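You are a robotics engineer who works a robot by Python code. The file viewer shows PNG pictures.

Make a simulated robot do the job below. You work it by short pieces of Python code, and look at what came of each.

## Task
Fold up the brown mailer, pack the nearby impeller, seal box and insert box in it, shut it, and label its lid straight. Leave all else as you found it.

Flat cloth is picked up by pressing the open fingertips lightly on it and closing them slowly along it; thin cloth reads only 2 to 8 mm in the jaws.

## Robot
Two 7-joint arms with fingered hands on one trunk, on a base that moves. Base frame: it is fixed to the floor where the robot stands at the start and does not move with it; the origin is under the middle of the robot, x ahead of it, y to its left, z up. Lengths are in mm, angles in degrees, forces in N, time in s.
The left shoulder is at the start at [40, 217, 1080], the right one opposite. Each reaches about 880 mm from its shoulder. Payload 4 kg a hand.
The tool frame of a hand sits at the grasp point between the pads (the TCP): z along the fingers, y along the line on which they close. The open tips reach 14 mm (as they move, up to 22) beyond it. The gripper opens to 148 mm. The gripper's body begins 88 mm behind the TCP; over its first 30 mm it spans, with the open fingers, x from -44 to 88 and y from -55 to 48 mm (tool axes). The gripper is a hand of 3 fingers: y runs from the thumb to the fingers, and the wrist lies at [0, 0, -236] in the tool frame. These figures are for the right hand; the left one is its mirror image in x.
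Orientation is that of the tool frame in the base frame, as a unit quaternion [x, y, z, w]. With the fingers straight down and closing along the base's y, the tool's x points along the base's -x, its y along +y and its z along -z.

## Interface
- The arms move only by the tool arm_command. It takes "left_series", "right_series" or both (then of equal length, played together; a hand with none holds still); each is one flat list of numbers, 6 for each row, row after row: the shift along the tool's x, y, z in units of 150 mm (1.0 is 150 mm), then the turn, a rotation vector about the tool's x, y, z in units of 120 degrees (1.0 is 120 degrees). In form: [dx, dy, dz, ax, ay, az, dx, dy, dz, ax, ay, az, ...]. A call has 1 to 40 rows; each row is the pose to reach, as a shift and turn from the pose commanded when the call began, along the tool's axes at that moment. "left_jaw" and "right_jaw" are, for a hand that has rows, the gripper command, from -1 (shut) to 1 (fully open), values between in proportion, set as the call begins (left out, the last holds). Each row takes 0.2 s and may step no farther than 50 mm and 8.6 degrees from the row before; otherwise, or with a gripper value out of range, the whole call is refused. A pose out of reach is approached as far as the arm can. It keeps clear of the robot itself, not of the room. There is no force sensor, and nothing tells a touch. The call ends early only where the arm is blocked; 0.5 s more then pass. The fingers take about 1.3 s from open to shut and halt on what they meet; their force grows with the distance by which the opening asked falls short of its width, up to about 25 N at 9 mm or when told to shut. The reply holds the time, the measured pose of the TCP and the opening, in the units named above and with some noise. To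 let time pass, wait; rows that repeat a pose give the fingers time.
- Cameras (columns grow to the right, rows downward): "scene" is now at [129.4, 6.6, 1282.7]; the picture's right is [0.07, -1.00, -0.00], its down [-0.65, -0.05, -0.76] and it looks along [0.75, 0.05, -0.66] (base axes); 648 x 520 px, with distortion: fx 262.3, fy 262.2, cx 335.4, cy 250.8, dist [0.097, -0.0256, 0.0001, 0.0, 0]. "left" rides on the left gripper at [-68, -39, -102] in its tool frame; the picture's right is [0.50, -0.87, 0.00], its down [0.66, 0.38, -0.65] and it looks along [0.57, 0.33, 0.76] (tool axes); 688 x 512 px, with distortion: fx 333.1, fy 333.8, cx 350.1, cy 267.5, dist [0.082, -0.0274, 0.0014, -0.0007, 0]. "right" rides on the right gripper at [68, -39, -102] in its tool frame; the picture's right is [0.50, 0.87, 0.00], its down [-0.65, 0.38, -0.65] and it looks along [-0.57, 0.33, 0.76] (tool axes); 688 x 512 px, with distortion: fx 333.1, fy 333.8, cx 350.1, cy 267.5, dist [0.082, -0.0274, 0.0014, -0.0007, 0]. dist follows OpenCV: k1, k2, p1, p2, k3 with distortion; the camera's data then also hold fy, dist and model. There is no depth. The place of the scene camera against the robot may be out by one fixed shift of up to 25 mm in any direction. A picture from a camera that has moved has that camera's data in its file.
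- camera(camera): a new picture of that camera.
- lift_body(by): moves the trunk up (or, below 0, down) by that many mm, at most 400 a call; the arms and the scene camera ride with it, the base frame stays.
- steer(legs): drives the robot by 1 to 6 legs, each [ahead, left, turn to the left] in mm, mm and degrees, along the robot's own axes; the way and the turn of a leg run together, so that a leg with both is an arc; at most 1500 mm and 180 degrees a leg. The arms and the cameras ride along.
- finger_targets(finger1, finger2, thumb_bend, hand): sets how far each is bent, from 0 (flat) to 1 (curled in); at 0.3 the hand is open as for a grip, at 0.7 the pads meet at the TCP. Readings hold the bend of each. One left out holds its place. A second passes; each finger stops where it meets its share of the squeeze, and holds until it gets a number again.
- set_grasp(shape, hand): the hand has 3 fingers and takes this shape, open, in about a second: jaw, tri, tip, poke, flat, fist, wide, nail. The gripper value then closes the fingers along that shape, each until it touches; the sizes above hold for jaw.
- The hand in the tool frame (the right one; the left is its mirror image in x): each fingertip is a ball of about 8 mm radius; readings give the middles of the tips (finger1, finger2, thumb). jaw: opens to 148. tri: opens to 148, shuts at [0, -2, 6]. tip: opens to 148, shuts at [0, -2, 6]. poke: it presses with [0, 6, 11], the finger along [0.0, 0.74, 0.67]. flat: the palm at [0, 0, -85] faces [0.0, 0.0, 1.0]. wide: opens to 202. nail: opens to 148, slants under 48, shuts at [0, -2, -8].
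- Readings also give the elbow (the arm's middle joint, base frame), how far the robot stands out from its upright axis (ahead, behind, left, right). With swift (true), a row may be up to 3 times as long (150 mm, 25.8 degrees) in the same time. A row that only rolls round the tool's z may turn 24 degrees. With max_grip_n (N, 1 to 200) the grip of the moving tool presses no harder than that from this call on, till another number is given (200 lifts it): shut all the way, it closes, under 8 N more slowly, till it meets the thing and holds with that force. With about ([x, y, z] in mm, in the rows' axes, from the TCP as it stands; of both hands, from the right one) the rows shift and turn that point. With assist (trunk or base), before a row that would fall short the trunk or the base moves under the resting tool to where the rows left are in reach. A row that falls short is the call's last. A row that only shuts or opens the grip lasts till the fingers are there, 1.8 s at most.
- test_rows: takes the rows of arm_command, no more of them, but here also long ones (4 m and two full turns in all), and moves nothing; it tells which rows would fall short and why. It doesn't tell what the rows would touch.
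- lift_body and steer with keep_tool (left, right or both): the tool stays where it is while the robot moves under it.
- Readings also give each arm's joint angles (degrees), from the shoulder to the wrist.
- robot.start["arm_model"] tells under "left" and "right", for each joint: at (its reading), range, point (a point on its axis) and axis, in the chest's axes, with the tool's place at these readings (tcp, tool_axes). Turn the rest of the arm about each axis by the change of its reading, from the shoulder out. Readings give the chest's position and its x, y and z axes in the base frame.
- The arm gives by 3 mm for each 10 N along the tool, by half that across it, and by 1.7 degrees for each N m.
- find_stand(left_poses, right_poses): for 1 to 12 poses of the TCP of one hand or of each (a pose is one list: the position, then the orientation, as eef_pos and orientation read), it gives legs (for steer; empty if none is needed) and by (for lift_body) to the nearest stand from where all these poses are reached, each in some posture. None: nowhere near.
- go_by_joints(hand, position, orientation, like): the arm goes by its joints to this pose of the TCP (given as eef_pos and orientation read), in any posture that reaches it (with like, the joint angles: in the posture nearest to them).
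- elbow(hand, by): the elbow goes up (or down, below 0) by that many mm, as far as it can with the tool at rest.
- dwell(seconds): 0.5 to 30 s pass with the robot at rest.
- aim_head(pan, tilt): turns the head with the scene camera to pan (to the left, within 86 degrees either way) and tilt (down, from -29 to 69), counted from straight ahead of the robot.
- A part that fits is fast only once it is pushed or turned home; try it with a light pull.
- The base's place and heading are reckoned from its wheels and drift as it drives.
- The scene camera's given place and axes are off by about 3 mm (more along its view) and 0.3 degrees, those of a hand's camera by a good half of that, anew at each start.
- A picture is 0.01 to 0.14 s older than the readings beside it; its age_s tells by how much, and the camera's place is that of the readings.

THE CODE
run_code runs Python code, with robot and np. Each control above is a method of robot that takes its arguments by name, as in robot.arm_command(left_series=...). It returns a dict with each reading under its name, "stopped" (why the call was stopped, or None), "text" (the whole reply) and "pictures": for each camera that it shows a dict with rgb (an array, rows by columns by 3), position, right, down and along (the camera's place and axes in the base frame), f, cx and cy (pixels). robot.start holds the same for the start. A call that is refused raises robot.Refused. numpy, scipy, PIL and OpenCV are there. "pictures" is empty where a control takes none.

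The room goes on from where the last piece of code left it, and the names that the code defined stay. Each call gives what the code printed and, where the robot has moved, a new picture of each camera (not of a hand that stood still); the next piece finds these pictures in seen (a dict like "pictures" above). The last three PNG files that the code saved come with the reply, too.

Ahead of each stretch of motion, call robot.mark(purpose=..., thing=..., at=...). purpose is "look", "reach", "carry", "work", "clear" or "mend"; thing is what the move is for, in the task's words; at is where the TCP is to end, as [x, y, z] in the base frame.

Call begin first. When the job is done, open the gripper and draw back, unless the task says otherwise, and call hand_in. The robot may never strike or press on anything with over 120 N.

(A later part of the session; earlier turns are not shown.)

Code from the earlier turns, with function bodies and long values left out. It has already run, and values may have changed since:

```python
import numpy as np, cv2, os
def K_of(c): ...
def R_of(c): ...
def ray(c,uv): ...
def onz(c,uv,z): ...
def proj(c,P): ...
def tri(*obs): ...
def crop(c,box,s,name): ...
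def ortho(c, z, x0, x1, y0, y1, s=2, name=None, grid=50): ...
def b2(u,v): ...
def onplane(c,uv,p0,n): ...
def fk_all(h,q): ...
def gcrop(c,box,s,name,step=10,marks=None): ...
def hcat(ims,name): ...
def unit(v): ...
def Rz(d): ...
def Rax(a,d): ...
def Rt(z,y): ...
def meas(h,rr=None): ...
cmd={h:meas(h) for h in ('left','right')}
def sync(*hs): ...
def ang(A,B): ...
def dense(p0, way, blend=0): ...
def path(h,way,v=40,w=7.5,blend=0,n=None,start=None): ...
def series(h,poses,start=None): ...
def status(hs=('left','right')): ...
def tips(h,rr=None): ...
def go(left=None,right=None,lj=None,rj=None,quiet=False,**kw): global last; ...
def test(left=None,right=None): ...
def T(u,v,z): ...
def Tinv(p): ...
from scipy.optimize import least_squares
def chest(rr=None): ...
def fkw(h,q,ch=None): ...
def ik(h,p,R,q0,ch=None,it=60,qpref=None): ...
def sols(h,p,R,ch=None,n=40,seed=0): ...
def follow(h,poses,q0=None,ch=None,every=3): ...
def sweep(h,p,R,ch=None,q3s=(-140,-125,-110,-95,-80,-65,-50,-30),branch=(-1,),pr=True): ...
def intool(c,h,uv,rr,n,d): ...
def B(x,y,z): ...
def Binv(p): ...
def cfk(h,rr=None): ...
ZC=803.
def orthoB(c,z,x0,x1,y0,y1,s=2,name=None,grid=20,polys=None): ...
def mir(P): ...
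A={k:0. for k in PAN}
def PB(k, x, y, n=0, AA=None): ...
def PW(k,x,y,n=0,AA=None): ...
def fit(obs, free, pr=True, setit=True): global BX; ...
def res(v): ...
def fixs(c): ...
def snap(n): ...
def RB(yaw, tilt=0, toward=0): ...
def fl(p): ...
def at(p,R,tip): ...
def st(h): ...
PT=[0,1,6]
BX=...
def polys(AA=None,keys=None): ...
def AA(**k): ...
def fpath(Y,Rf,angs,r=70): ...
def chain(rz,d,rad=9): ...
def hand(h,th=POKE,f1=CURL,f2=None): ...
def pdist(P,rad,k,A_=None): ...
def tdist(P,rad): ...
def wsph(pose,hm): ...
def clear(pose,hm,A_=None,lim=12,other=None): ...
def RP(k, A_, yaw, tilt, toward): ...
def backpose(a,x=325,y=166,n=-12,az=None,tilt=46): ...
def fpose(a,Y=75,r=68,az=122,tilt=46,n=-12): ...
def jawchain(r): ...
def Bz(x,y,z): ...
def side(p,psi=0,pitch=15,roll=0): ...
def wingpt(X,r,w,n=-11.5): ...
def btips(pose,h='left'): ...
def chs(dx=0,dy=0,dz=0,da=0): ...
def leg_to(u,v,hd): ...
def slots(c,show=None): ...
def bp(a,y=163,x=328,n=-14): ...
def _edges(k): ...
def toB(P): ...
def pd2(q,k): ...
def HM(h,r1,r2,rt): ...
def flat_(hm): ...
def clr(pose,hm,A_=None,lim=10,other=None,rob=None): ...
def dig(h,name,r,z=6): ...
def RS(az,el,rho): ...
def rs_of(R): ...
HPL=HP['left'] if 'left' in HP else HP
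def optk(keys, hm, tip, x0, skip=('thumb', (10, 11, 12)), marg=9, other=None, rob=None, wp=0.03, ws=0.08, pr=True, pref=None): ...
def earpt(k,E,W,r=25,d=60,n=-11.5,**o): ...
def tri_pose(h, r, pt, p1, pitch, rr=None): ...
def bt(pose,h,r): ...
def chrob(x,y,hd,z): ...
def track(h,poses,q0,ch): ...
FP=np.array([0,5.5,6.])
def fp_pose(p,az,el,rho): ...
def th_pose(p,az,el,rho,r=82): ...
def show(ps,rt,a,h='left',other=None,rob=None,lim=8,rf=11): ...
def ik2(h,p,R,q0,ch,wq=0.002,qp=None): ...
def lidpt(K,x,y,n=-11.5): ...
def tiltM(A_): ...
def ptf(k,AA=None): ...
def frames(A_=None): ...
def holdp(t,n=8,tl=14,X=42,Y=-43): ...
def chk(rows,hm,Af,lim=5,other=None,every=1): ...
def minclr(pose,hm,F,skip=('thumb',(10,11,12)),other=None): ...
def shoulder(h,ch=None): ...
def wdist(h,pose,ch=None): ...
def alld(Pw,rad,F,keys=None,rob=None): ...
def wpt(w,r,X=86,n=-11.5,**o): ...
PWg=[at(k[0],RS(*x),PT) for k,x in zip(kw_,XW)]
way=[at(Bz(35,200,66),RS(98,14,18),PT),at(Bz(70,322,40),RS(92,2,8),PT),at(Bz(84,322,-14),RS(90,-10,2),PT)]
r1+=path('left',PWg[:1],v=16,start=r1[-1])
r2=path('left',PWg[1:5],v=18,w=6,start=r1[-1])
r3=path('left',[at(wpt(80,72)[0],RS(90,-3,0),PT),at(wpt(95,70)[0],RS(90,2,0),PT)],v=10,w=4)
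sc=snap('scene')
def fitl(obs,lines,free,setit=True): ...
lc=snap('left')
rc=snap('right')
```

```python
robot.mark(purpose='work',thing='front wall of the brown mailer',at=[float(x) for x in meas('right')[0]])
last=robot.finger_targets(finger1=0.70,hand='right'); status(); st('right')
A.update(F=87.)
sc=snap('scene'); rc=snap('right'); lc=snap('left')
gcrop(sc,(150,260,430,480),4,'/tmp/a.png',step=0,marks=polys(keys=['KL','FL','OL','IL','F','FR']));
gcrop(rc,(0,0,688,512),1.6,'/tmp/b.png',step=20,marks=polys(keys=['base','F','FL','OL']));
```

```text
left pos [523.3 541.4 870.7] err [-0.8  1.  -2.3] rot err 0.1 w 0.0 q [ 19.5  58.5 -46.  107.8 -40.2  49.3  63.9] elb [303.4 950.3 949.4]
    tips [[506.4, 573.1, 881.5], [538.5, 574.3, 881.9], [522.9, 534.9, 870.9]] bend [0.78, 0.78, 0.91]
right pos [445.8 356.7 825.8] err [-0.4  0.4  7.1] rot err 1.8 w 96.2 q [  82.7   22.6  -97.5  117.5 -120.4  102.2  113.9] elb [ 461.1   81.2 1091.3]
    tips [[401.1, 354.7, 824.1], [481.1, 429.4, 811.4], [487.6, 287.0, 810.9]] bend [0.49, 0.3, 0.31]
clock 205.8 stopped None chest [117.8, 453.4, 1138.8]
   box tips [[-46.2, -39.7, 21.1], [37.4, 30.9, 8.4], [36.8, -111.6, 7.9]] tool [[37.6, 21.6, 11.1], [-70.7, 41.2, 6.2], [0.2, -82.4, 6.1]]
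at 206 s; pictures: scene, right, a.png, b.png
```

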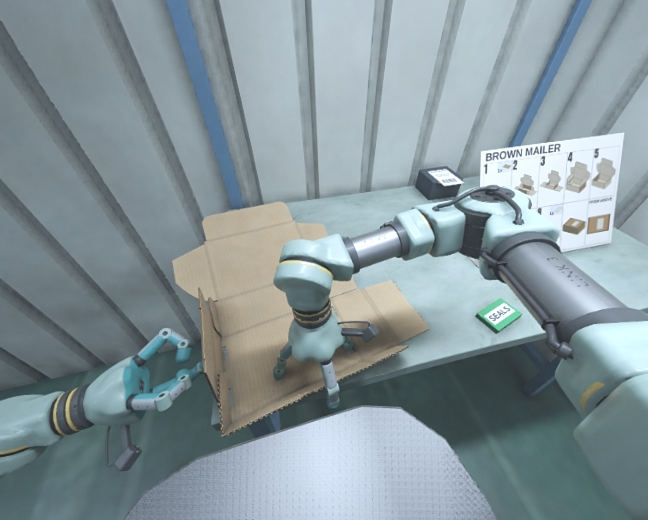

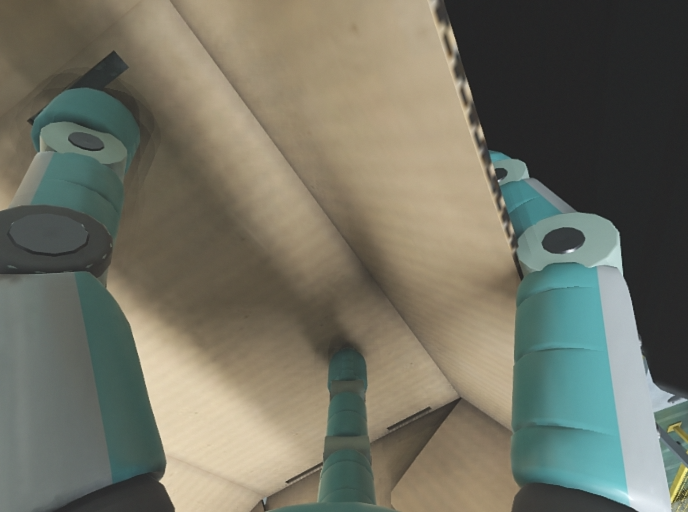

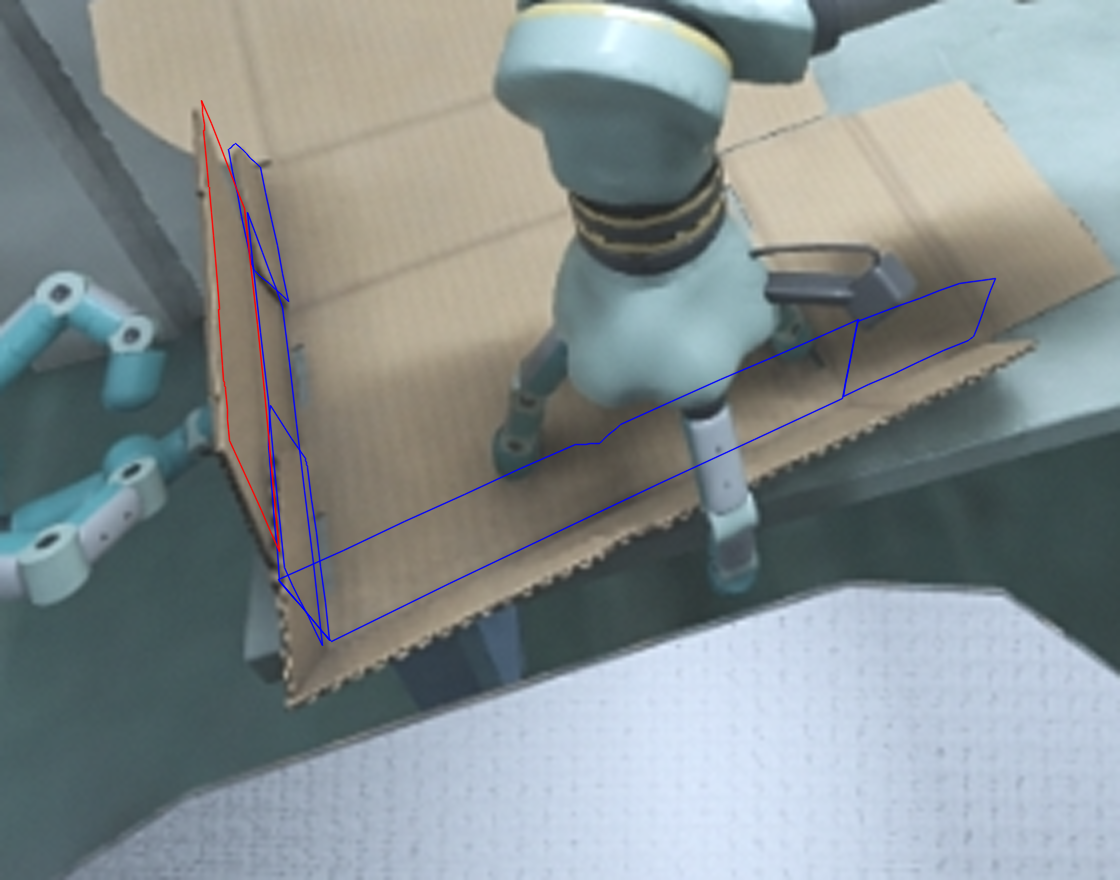

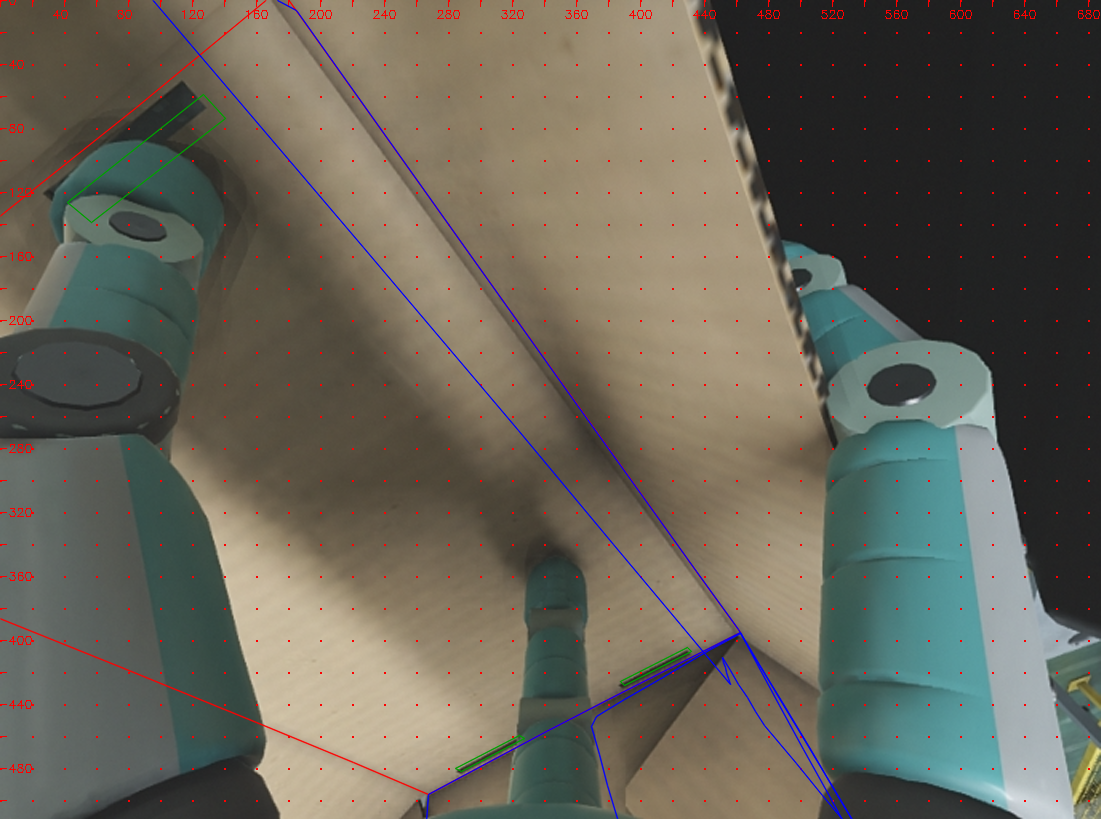

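```python
last=robot.dwell(seconds=2); st('right'); print(last['right_bend'],last['right_gripper_width'])
rc=snap('right'); sc=snap('scene')
gcrop(rc,(380,80,688,400),3.4,'/tmp/b.png',step=20);
gcrop(sc,(290,330,380,430),9,'/tmp/a.png',step=0);
```

```text
box tips [[-30.5, -40.4, 18.6], [38.0, 30.7, 8.9], [36.7, -111.4, 7.6]] tool [[23.9, 13.0, 10.1], [-71.4, 40.4, 5.5], [0.2, -82.4, 6.1]]
[0.59, 0.3, 0.32] 83.4
at 208 s; pictures: scene, right, b.png, a.png
```

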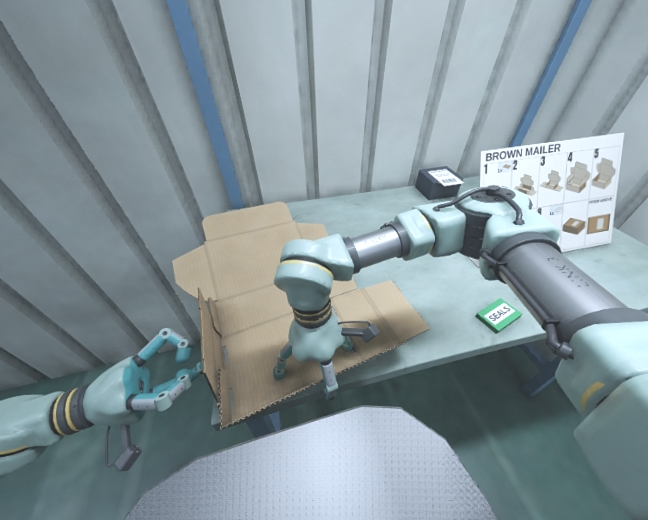

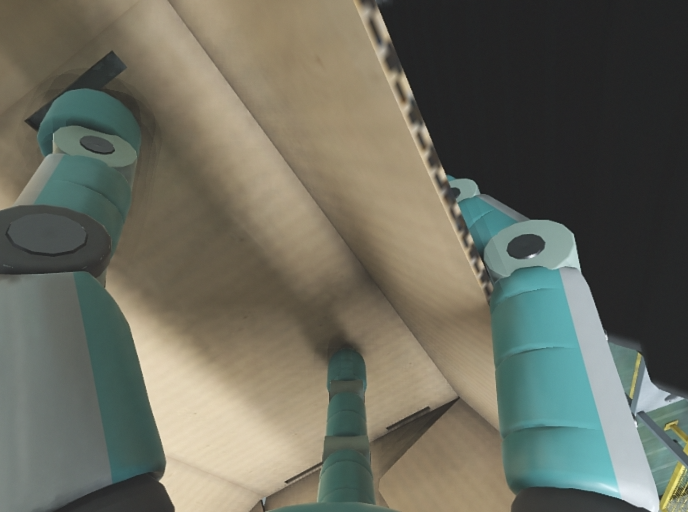

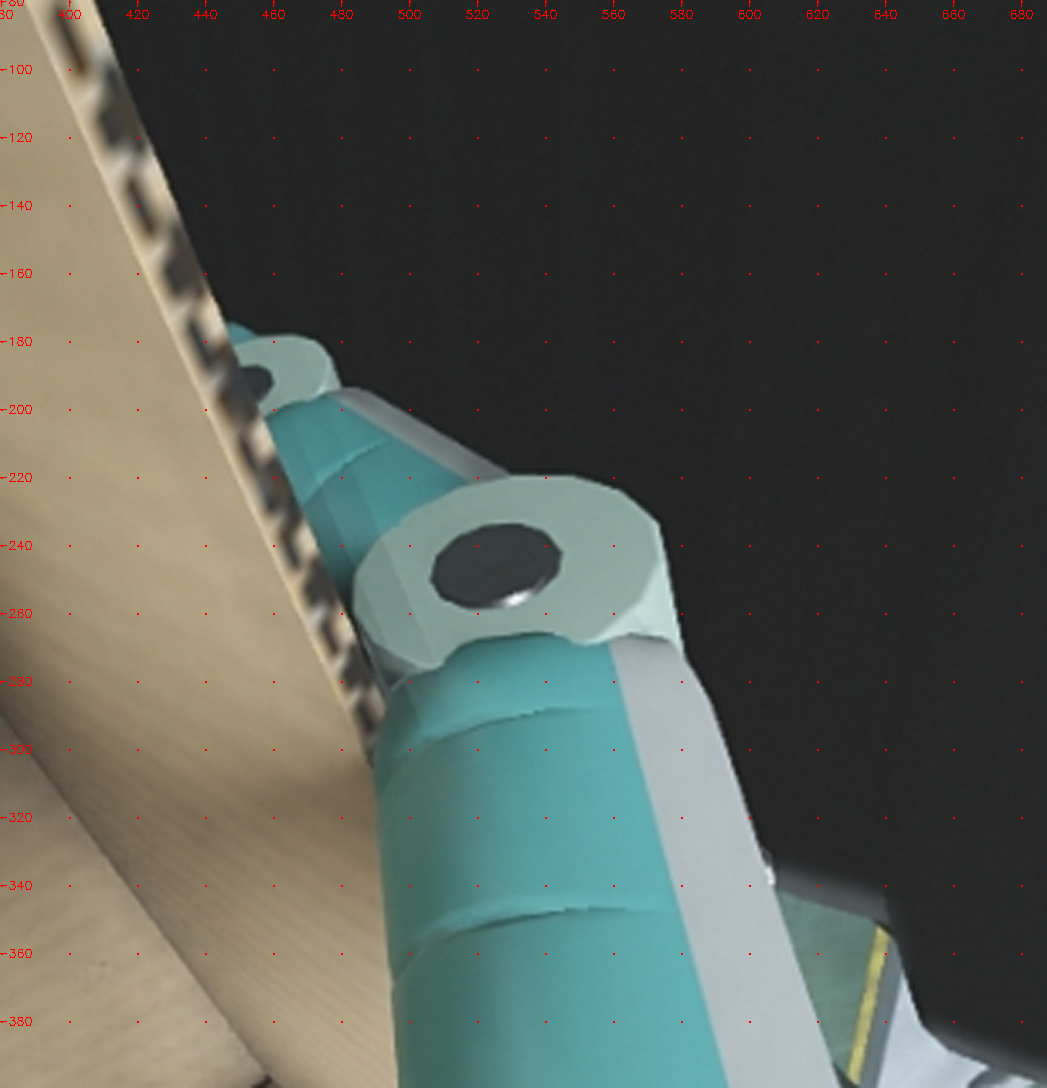

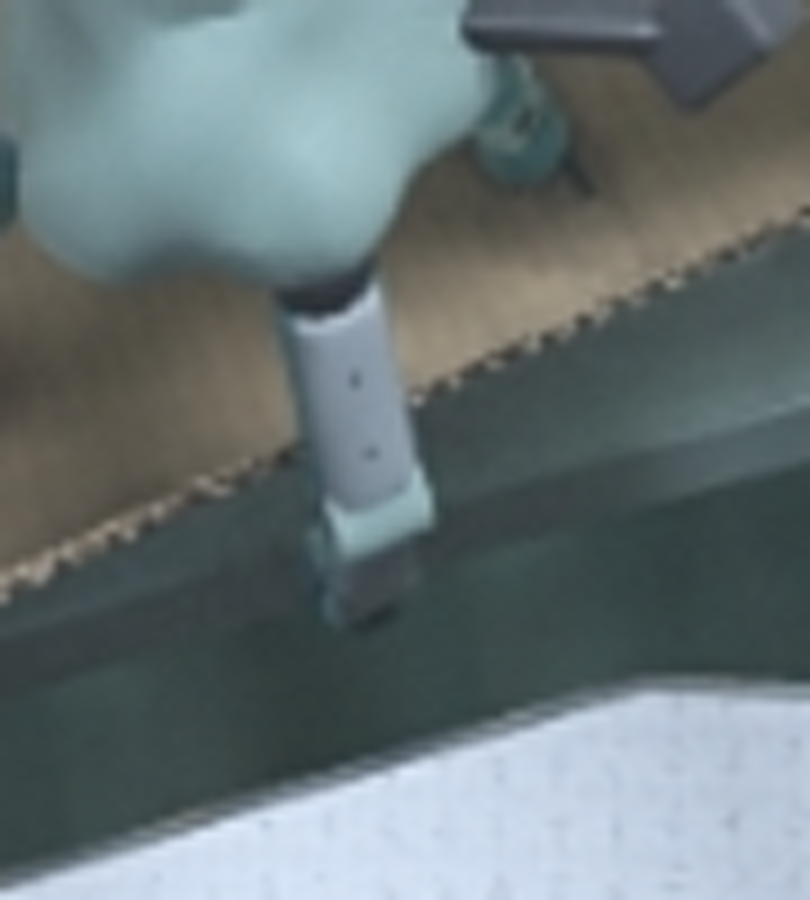

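```python
last=robot.dwell(seconds=3); st('right'); status(['right'])
rc=snap('right'); sc=snap('scene')
gcrop(sc,(150,260,430,480),4,'/tmp/a.png',step=10,marks=polys(keys=['KL','FL','OL','IL','F','FR']));
```

```text
box tips [[-30.5, -40.4, 18.6], [38.0, 30.7, 8.9], [36.7, -111.4, 7.6]] tool [[23.9, 13.0, 10.1], [-71.4, 40.4, 5.5], [0.2, -82.4, 6.1]]
right pos [445.5 356.7 825.7] err [-0.7  0.4  7. ] rot err 1.8 w 83.4 q [  82.6   22.7  -97.4  117.5 -120.2  102.1  113.6] elb [ 464.1   78.  1089. ]
    tips [[416.8, 354.7, 821.6], [481.7, 429.2, 811.9], [487.6, 287.2, 810.6]] bend [0.59, 0.3, 0.32]
clock 210.9 stopped None chest [117.8, 453.4, 1138.8]
at 211 s; pictures: scene, a.png
```

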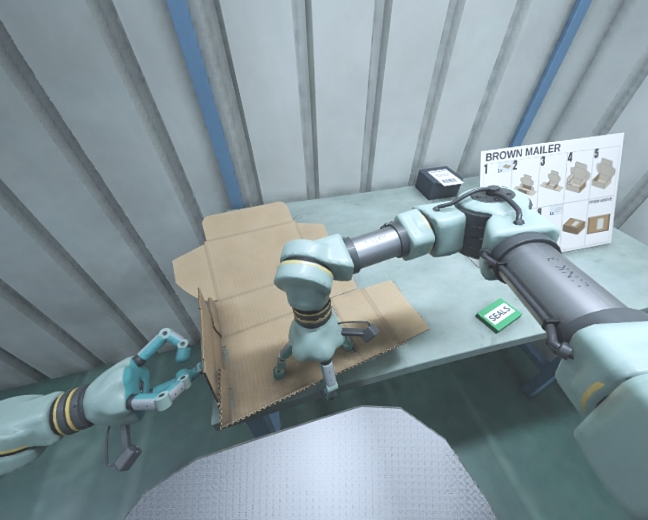

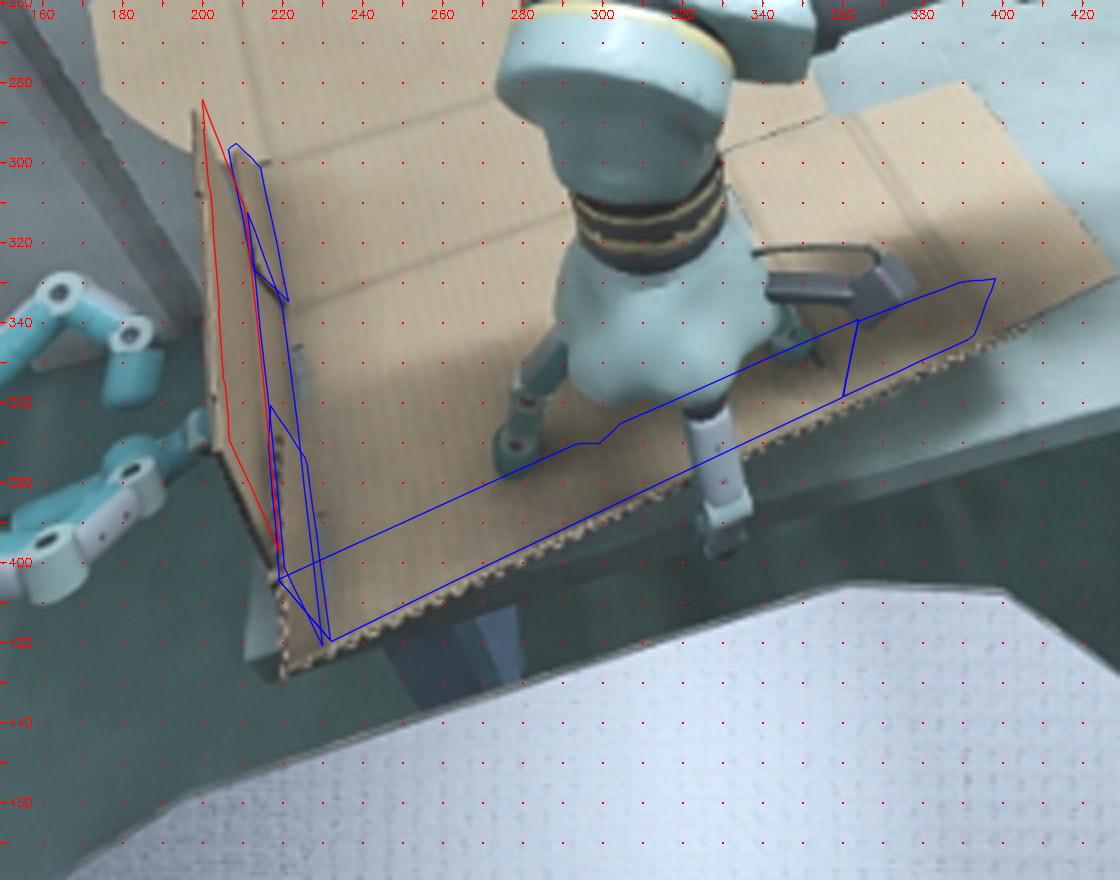

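```python
from scipy.optimize import brentq
A.update(F=68.,OL=92.,KL=90.,FL=95.)
OTH=(meas('right'),HM('right',27,82,82))
def thp(p,az,rho,Yf=139.5):
    f=lambda el:toB(th_pose(p,az,el,rho)[0]+RS(az,el,rho)@FP)[1]-Yf
    return th_pose(p,az,brentq(f,-45,60),rho)
def kpt(K,r,Y=118,n=-11.5): return PB('K',171.5+r,Y,n,AA(K=K))-[0,0,ZC]
SW=at(Bz(155,145,54),RS(90,0,-62),PT)
print(clr(SW,HPL,AA(OL=84),lim=10,other=OTH)); show(SW,82,AA(OL=84),other=OTH,lim=10)
ks=[(21,th_pose((236,138,9),86,-4,-65)),(21,thp((236,119,9),78,-65)),(35,thp(kpt(35,60),79,-61)),(55,thp(kpt(55,55),80,-55)),(72,thp(kpt(72,52,119),81,-50)),(86,thp(kpt(86,50,120),82,-46))]
for K,ps in ks: print(K,round(wdist('left',ps)),end=' '); show(ps,82,AA(K=K,OL=90,FL=90),other=OTH,lim=7)
r1=path('left',[at(Bz(100,141,64),RS(90,1,-12),PT),SW],v=14,w=7.5,blend=5)
r2=path('left',[k[1] for k in ks],v=10,w=5,start=SW)
follow('left',r1+r2,every=3); t=test(left=r1+r2); print(len(r1),len(r2))
```

```text
thumb12-KL 9, thumb12-OL 0
[ 90.   0. -62.] f1 [147, 145, 48] f2 [155, 145, 65] th [228, 145, 15] | f112-OL 1, f212-KL 9, f212-OL -1, f211-RL 8
21 543 [ 86.  -4. -65.] f1 [153, 146, 37] f2 [161, 146, 55] th [236, 138, 9] | f112-OL 7
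21 575 [ 78.  -6. -65.] f1 [155, 139, 37] f2 [163, 140, 54] th [236, 119, 9] | thumb11-K 3, thumb11-KL 6, thumb11-table 3, f112-KL 4, f112-OL 0, f212-KL 4, f212-OL 0
35 562 [ 79. -10. -61.] f1 [149, 139, 59] f2 [158, 140, 75] th [227, 118, 25] | thumb11-K 0, thumb11-KL 3, f112-KL 3, f112-OL -0, f212-KL 4, f212-OL 1, f212-RL 4
55 541 [ 80. -11. -55.] f1 [138, 139, 80] f2 [149, 140, 95] th [212, 118, 38] | thumb11-K 0, thumb11-KL 3, f112-KL 3, f112-OL -0, f112-RL 0, f112-IL 5, f212-KL 4, f212-RL 2, f212-IL 1
72 522 [ 81. -10. -50.] f1 [128, 139, 94] f2 [140, 140, 108] th [199, 119, 46] | thumb11-K 0, thumb11-KL 3, f112-KL 5, f112-OL 6, f112-RL 1, f112-IL -0, f212-IL 1
86 508 [ 82. -10. -46.] f1 [119, 139, 102] f2 [132, 140, 116] th [186, 120, 49] | thumb11-K -0, thumb11-KL 3, thumb11-OL 6, f112-RL 6, f112-IL 0, f212-IL 1
0 [532.  545.  869.1] q [ 20.  56. -45. 104. -42.  53.  57.] e 0 0 elb [304. 945. 939.] wr [520. 780. 875.]
3 [555.1 550.6 863.1] q [ 20.  53. -40.  98. -47.  59.  37.] e 0 0 elb [310. 930. 923.] wr [543. 786. 866.]
6 [578.  553.4 859.2] q [ 21.  49. -37.  92. -52.  65.  16.] e 0 0 elb [320. 913. 910.] wr [566. 789. 860.]
9 [598.1 556.  849. ] q [ 25.  43. -37.  80. -56.  78.  -7.] e 0 0 elb [341. 885. 896.] wr [598. 791. 837.]
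12 [601.  548.7 853. ] q [ 32.  38. -42.  68. -59.  95. -16.] e 0 0 elb [378. 854. 899.] wr [637. 780. 822.]
15 [590.7 548.1 878.5] q [ 29.  41. -40.  75. -54.  90.  -6.] e 0 0 elb [364. 868. 898.] wr [621. 778. 837.]
18 [575.1 547.4 901. ] q [ 26.  44. -38.  85. -50.  82.   7.] e 0 0 elb [346. 889. 904.] wr [599. 778. 859.]
19 [568.1 547.2 907.1] q [ 25.  46. -38.  88. -48.  78.  12.] e 0 0 elb [339. 897. 906.] wr [589. 778. 865.]
every row is in reach
left fingertips at the last pose, as now bent (base frame): [[551.0, 580.0, 896.0], [575.0, 582.0, 919.0], [566.0, 541.0, 907.0]]
9 11
at 211 s; pictures: scene
```

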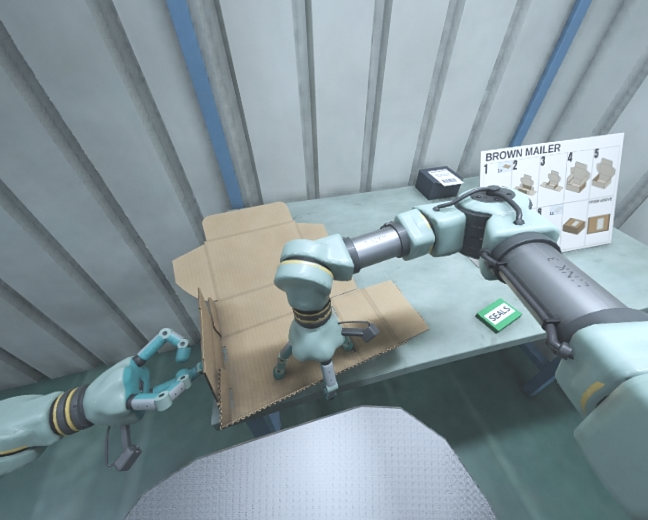

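```python
sync('left')
r1=path('left',[at(Bz(100,141,64),RS(90,1,-12),PT),SW],v=14,w=7.5,blend=5)
robot.mark(purpose='reach',thing='back wall of the brown mailer',at=[float(x) for x in SW[0]])
go(left=r1)
last=robot.finger_targets(finger1=0.68,finger2=0.68,thumb_bend=0.3,hand='left'); status(); st('left'); st('right')
```

```text
left pos [593.2 554.7 858.4] err [-0.1 -0.6  1.9] rot err 0.2 w 0.0 q [ 22.1  47.2 -35.6  89.4 -54.4  67.9   2.6] elb [326.9 902.9 906.1]
    tips [[575.8, 586.8, 849.4], [590.5, 587.0, 878.0], [592.8, 548.2, 858.0]] bend [0.78, 0.78, 0.89]
clock 213.2 stopped None chest [117.6, 452.5, 1138.0]
left pos [593.3 554.4 858.2] err [-0.  -0.9  1.7] rot err 0.2 w 70.9 q [ 22.   47.2 -35.6  89.5 -54.3  67.7   2.8] elb [326.9 902.9 906.1]
    tips [[588.3, 570.5, 852.8], [593.3, 572.0, 865.5], [665.6, 552.2, 819.1]] bend [0.78, 0.78, 0.2]
right pos [445.9 356.6 825.6] err [-0.3  0.3  6.9] rot err 1.8 w 74.3 q [  82.6   22.7  -97.4  117.5 -120.3  102.1  113.8] elb [ 459.3   80.9 1089. ]
    tips [[429.2, 354.5, 821.7], [481.9, 429.4, 811.3], [487.9, 287.0, 810.5]] bend [0.66, 0.3, 0.32]
clock 214.5 stopped None chest [117.8, 452.4, 1138.0]
   box tips [[151.7, 166.4, 49.8], [156.7, 167.7, 62.5], [228.0, 144.2, 16.1]] tool [[-6.7, 1.1, -16.3], [6.9, 2.6, -17.6], [-0.6, -82.0, 6.1]]
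   box tips [[-18.2, -41.3, 18.7], [38.2, 30.9, 8.3], [37.0, -111.6, 7.5]] tool [[14.2, 6.6, 7.4], [-71.4, 40.8, 6.0], [0.2, -82.4, 6.1]]
at 215 s; pictures: scene, right, left
```

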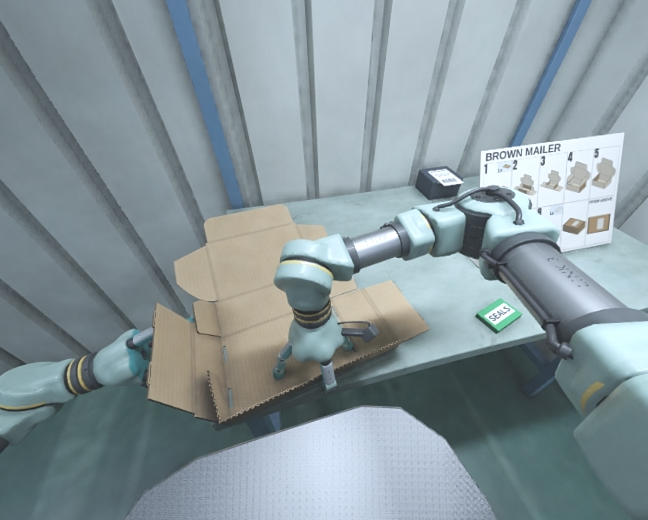

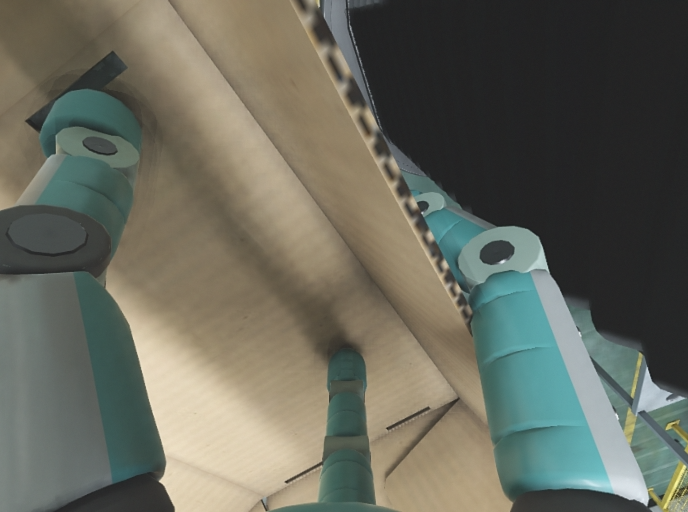

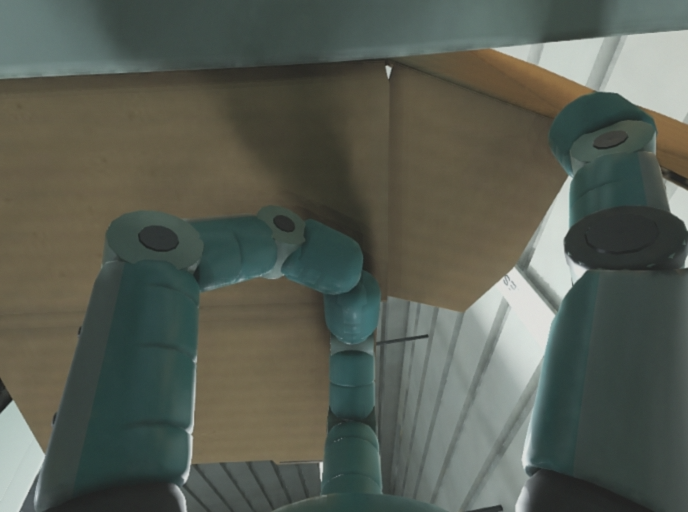

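```python
last=robot.dwell(seconds=1); st('left'); st('right'); print(last['left_bend'],last['right_bend'],last['left_shape'])
```

```text
box tips [[162.6, 158.9, 50.2], [156.6, 152.5, 59.5], [236.4, 148.9, 12.5]] tool [[-1.0, -8.5, -8.6], [4.4, 1.1, -2.2], [0.4, -91.4, 1.7]]
   box tips [[-16.3, -41.0, 19.0], [38.3, 30.9, 8.3], [37.0, -111.6, 7.5]] tool [[12.5, 6.0, 6.5], [-71.4, 40.8, 6.0], [0.2, -82.4, 6.1]]
[0.78, 0.74, 0.29] [0.66, 0.3, 0.32] fingers
at 216 s; pictures: scene, left
```

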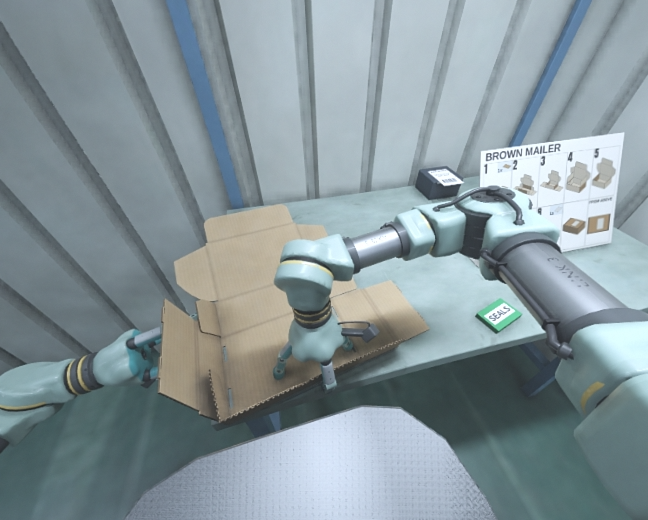

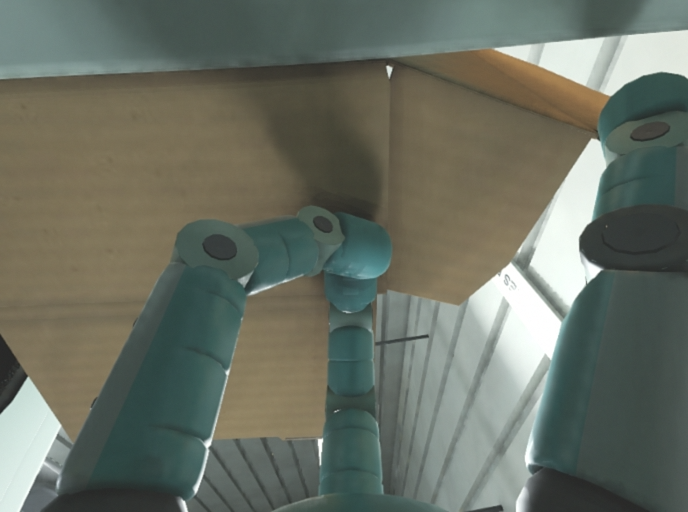

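```python
robot.mark(purpose='mend',thing='left side wall of the brown mailer',at=[float(x) for x in meas('left')[0]])
last=robot.finger_targets(finger1=0.62,finger2=0.62,hand='left'); st('left'); print(last['left_bend'],last['right_bend'],last['left_shape'])
```

```text
box tips [[137.1, 143.2, 43.1], [155.0, 140.7, 87.9], [232.5, 144.4, 14.6]] tool [[-20.6, 10.5, 6.0], [27.4, 15.8, 8.7], [-0.9, -87.0, 4.7]]
[0.62, 0.56, 0.3] [0.66, 0.3, 0.32] fingers
at 217 s; pictures: scene, left
```

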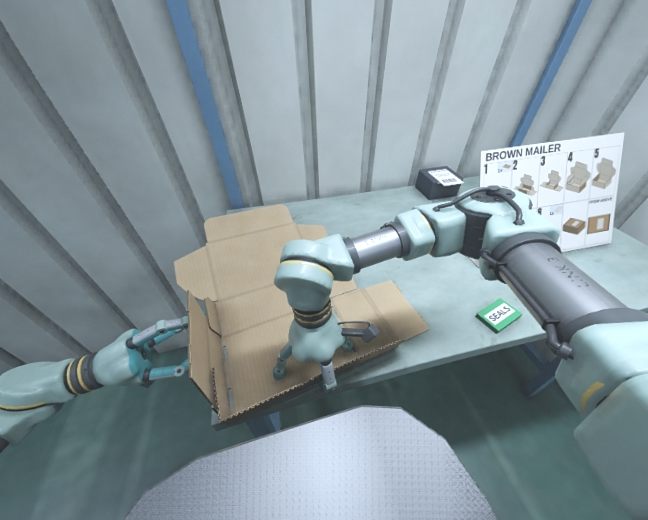

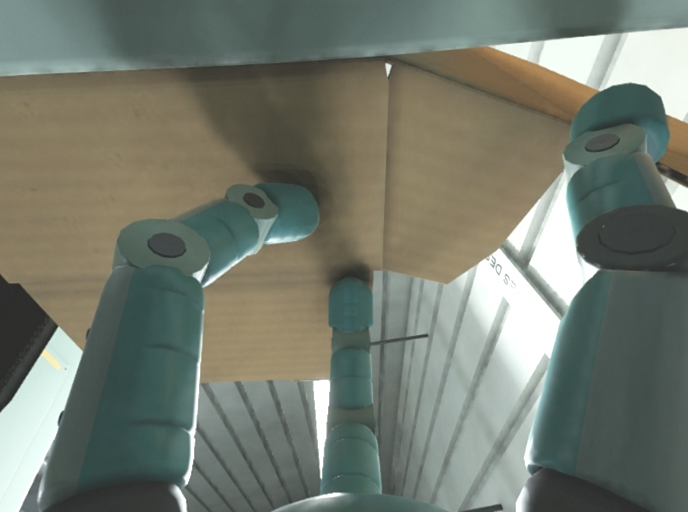

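```python
RF=22; FP=np.array([0,RF/2,6.]); A.update(F=82.,OL=90.,FL=90.); OTH=(meas('right'),HM('right',14,82,82))
ks=[(21,th_pose((236,136,9),86,-3,-64)),(21,thp((236,119,9),78,-65)),(35,thp(kpt(35,62),79,-61)),(55,thp(kpt(55,60),80,-55)),(72,thp(kpt(72,60,119),81,-50)),(85,thp(kpt(85,60,120),82,-46))]
for K,ps in ks: print(K,round(wdist('left',ps)),end=' '); show(ps,82,AA(K=K),other=OTH,lim=7,rf=RF)
def two(pt,Yz,rho,x0=(90,10),rt=82,rf=None,h='left'):
    rf=rf or RF
    def res(x): ps=th_pose(pt,x[0],x[1],rho,rt); return toB(ps[0]+ps[1]@dig(h,'f1',rf))[1:]-Yz
    s=least_squares(res,x0); return th_pose(pt,*s.x,rho,rt)
def roofang(ps,rf=None,rt=82,h='left',**o):
    n,P,rad=flat_(HM(h,rf or RF,rf or RF,rt)); m=np.isin(n,['f1','f2']); W=P[m]@ps[1].T+ps[0]; S='L' if h=='left' else 'R'
    for ph in np.arange(185,-10,-1.):
        F=frames(AA(**{**o,'R'+S:ph/2,'I'+S:ph/2})); D_=alld(W,rad[m],F,keys=['I'+S]); 
        if D_['I'+S].min()<0 and ph<185: return ph+1
for pt,az,el,rho in [((188,120,59),82,-10,-46),((188,120,59),87,0,-46),((188,120,57),92,10,-47),((189,120,55),95,20,-48),((189,120,52),97,27,-48),((189,120,48),97,30,-46)]:
    ps=th_pose(pt,az,el,rho); ph=roofang(ps); print(ph,end=' '); show(ps,82,AA(K=85,RL=ph/2,IL=ph/2),other=OTH,lim=7,rf=RF)
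```

```text
21 540 [ 86.  -3. -64.] f1 [144, 144, 33] f2 [161, 144, 67] th [236, 136, 9] | f112-OL 4, f212-OL 5
21 570 [ 78.  -4. -65.] f1 [146, 140, 31] f2 [162, 139, 65] th [236, 119, 9] | thumb11-K 3, thumb11-KL 6, thumb11-table 3, f112-OL 1, f212-KL 3, f212-OL -0
35 558 [ 79.  -8. -61.] f1 [141, 139, 54] f2 [160, 140, 87] th [229, 118, 26] | thumb11-K 0, thumb11-KL 3, f112-KL 3, f112-OL -0, f212-KL 4, f212-OL 2, f212-RL 1, f212-IL 1
55 538 [ 80.  -9. -55.] f1 [131, 139, 80] f2 [153, 140, 111] th [215, 118, 43] | thumb11-K 0, thumb11-KL 3, f112-KL 3, f112-OL -0, f112-RL 0, f112-IL 5, f212-IL 1
72 517 [ 81.  -9. -50.] f1 [120, 139, 98] f2 [145, 140, 127] th [201, 119, 54] | thumb11-K -0, thumb11-KL 3, f112-RL 3, f112-IL -0, f212-IL 1
85 501 [ 82.  -9. -46.] f1 [110, 139, 109] f2 [137, 140, 136] th [188, 120, 59] | thumb11-K -0, thumb11-KL 3, f112-IL 0, f212-IL 1
-1.0 [ 82. -10. -46.] f1 [110, 140, 109] f2 [137, 141, 136] th [188, 120, 59] | thumb11-K -0, thumb11-KL 3, f112-IL 0, f212-IL 1
38.0 [ 87.  -0. -46.] f1 [108, 124, 110] f2 [134, 123, 137] th [188, 120, 59] | thumb11-K -1, thumb11-KL 2, thumb10-OL 6, f112-IL 0
72.0 [ 92.  10. -47.] f1 [107, 109, 106] f2 [133, 105, 133] th [188, 120, 57] | thumb11-K -1, thumb10-KL 1, thumb10-OL 5, f19-RL 6, f112-IL 0
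88.0 [ 95.  20. -48.] f1 [109, 96, 100] f2 [135, 89, 127] th [189, 120, 55] | thumb11-K -1, thumb10-KL 2, thumb9-OL 6, f17-RL 5, f111-IL 0
97.0 [ 97.  27. -48.] f1 [110, 88, 95] f2 [137, 79, 120] th [189, 120, 52] | thumb11-K -1, thumb10-KL 1, thumb9-OL 5, f16-RL 6, f111-IL 0
101.0 [ 97.  30. -46.] f1 [113, 85, 92] f2 [141, 75, 116] th [189, 120, 48] | thumb11-K -0, thumb10-KL 1, thumb9-OL 5, f111-IL 1
at 217 s; pictures: none, as the robot has not moved
```

```python
sync('left')
r2=path('left',[k[1] for k in ks],v=9,w=4)
t=test(left=r2); print(len(r2))
if 'every row' in t['text']:
    robot.mark(purpose='work',thing='back wall of the brown mailer',at=[float(x) for x in r2[-1][0]])
    go(left=r2); st('left'); status(['right']); st('right')
    A.update(K=85.)
    sc=snap('scene'); lc=snap('left'); rc=snap('right')
    gcrop(sc,(130,190,430,480),3.8,'/tmp/a.png',step=10,marks=polys(keys=['KL','FL','OL','IL','F','K','lid','DL']));
    gcrop(lc,(0,0,688,512),1.7,'/tmp/b.png',step=20,marks=polys(keys=['KL','OL','IL','DL']));
```

```text
every row is in reach
left fingertips at the last pose, as now bent (base frame): [[546.0, 541.0, 910.0], [575.0, 541.0, 947.0], [630.0, 526.0, 857.0]]
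13
left pos [569.6 546.7 915.8] err [-0.1  0.5 -1.2] rot err 0.7 w 94.4 q [ 25.4  47.9 -37.7  91.8 -47.1  75.   14.6] elb [338.4 904.8 916. ]
    tips [[547.3, 541.4, 909.1], [571.2, 541.6, 936.9], [638.2, 530.7, 850.2]] bend [0.62, 0.63, 0.28]
clock 220.3 stopped None chest [118.1, 452.4, 1138.0]
   box tips [[109.2, 139.5, 106.1], [133.2, 138.4, 133.9], [199.5, 124.1, 47.2]] tool [[-20.6, 10.5, 6.0], [16.0, 12.4, 8.1], [0.0, -96.3, 0.1]]
right pos [446.3 356.  823.6] err [ 0.1 -0.3  4.9] rot err 1.9 w 70.9 q [  82.5   22.8  -97.3  117.7 -120.4  102.   113.9] elb [ 459.9   80.3 1088. ]
    tips [[435.2, 354.8, 818.6], [482.2, 428.9, 809.5], [488.4, 286.5, 808.6]] bend [0.69, 0.3, 0.32]
clock 220.3 stopped None chest [118.1, 452.4, 1138.0]
   box tips [[-12.2, -41.3, 15.6], [38.5, 30.3, 6.5], [37.5, -112.1, 5.6]] tool [[8.9, 4.3, 7.2], [-71.4, 40.8, 6.0], [0.2, -82.4, 6.1]]
at 220 s; pictures: scene, right, left, a.png, b.png
```

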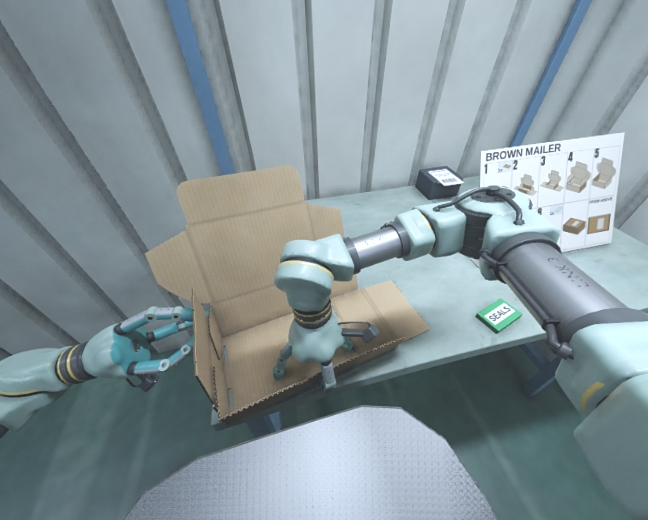

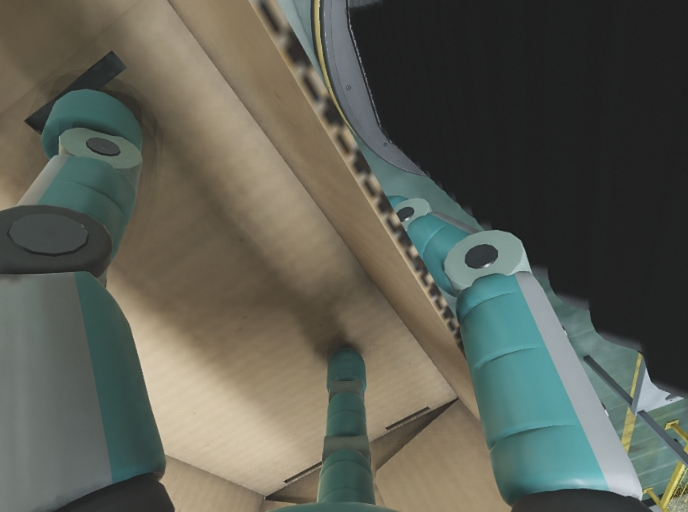

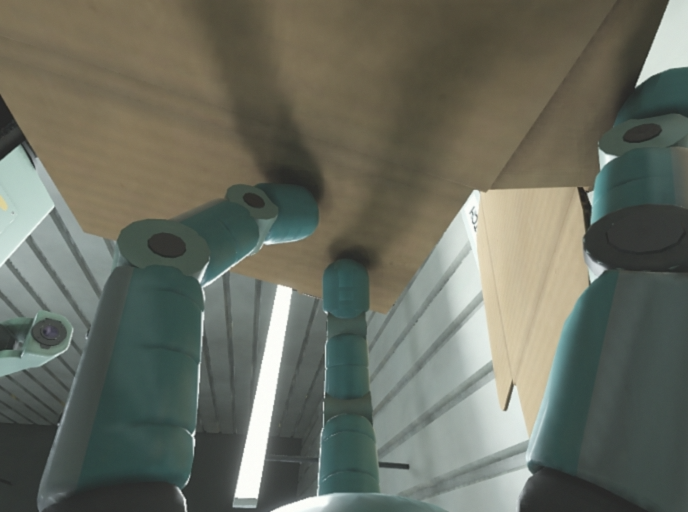

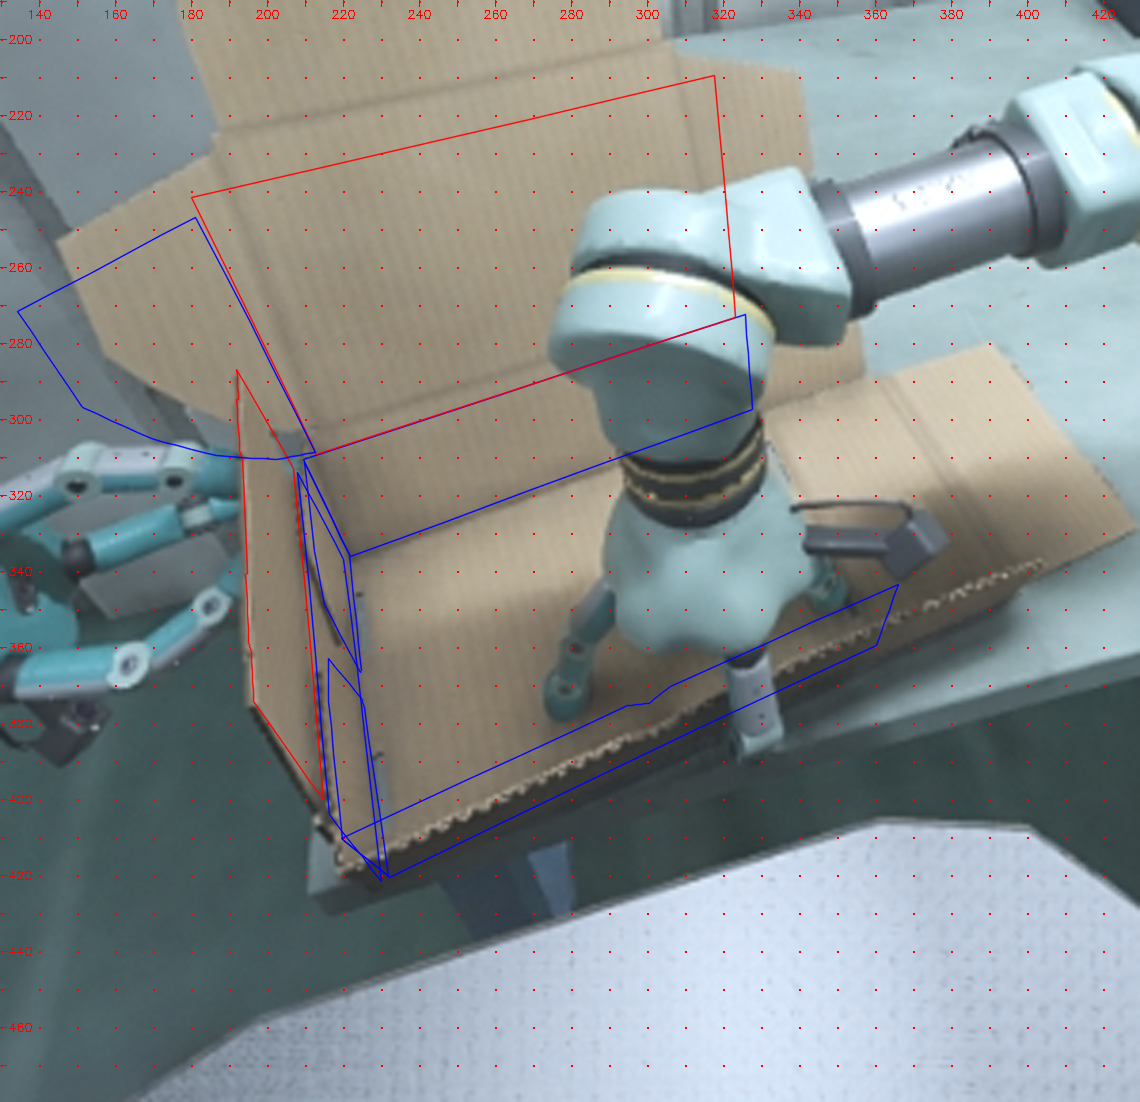

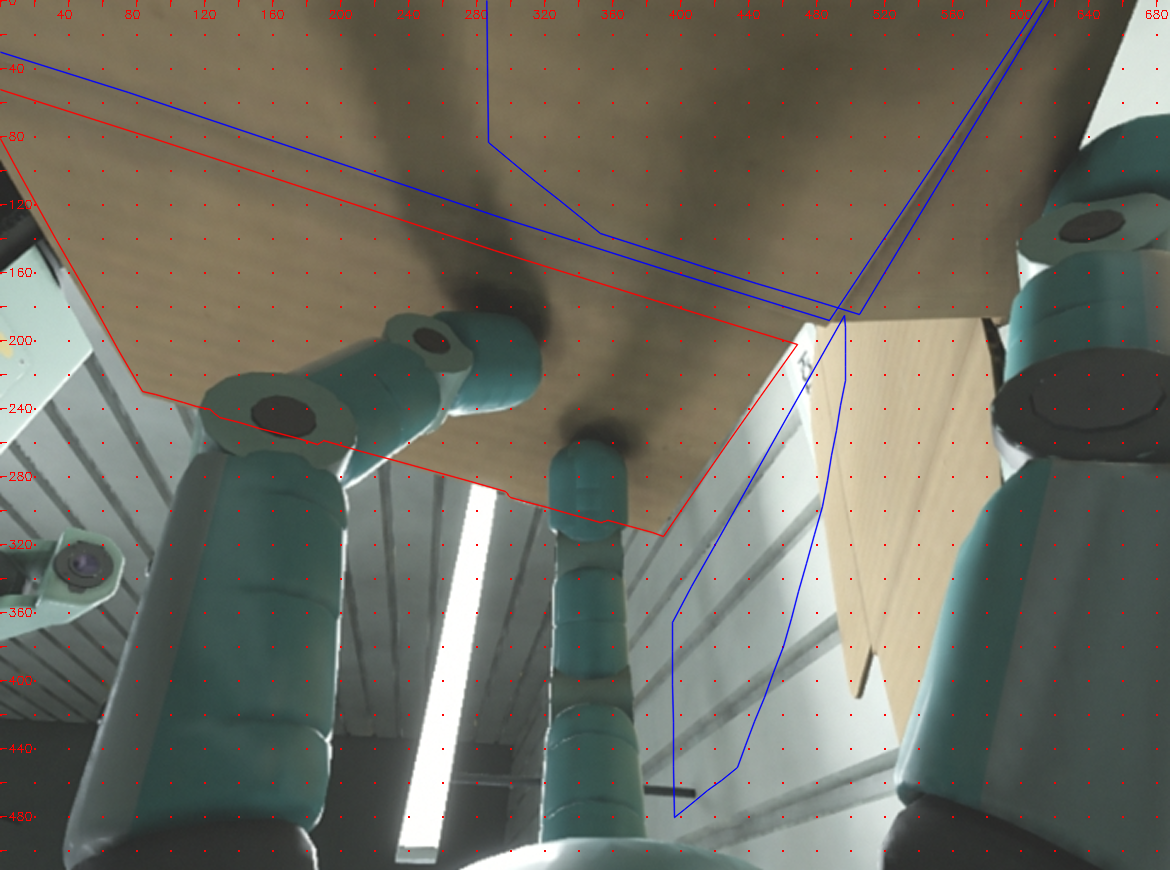

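```python
go(left=[cmd['left']],right=[cmd['right']],max_grip_n=200,quiet=True); st('left'); st('right')
last=robot.finger_targets(thumb_bend=0.37,hand='left'); st('left'); st('right'); status()
sc=snap('scene'); lc=snap('left'); rc=snap('right')
```

```text
box tips [[109.4, 139.5, 107.7], [133.1, 138.6, 134.0], [199.5, 123.7, 47.3]] tool [[-19.4, 11.4, 6.3], [16.0, 12.4, 8.1], [0.0, -96.3, 0.1]]
   box tips [[-11.8, -41.8, 17.0], [38.4, 30.4, 6.6], [37.4, -112.1, 5.4]] tool [[9.0, 3.7, 5.8], [-71.4, 40.8, 6.0], [0.2, -82.4, 6.1]]
   box tips [[108.5, 140.4, 108.7], [132.9, 138.3, 133.8], [197.1, 123.7, 49.0]] tool [[-18.9, 12.8, 5.4], [16.0, 12.4, 8.1], [0.1, -93.5, 0.6]]
   box tips [[-11.8, -41.8, 17.0], [38.4, 30.4, 6.6], [37.4, -112.1, 5.4]] tool [[9.0, 3.7, 5.8], [-71.4, 40.8, 6.0], [0.2, -82.4, 6.1]]
left pos [569.3 546.5 915.6] err [-0.4  0.3 -1.4] rot err 0.5 w 92.8 q [ 25.4  47.8 -37.8  91.6 -47.1  75.2  14.6] elb [337.4 904.6 914.9]
    tips [[546.6, 542.3, 911.7], [571.0, 541.5, 936.8], [635.9, 530.1, 852.0]] bend [0.62, 0.63, 0.32]
right pos [446.2 356.  823.6] err [ 0.  -0.3  4.9] rot err 1.9 w 70.6 q [  82.5   22.8  -97.3  117.7 -120.4  102.   113.9] elb [ 459.9   80.3 1088. ]
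    tips [[435.6, 354.2, 820.0], [482.1, 428.9, 809.6], [488.3, 286.5, 808.4]] bend [0.69, 0.3, 0.32]
clock 221.6 stopped None chest [118.1, 452.3, 1138.0]
at 222 s; pictures: scene
```

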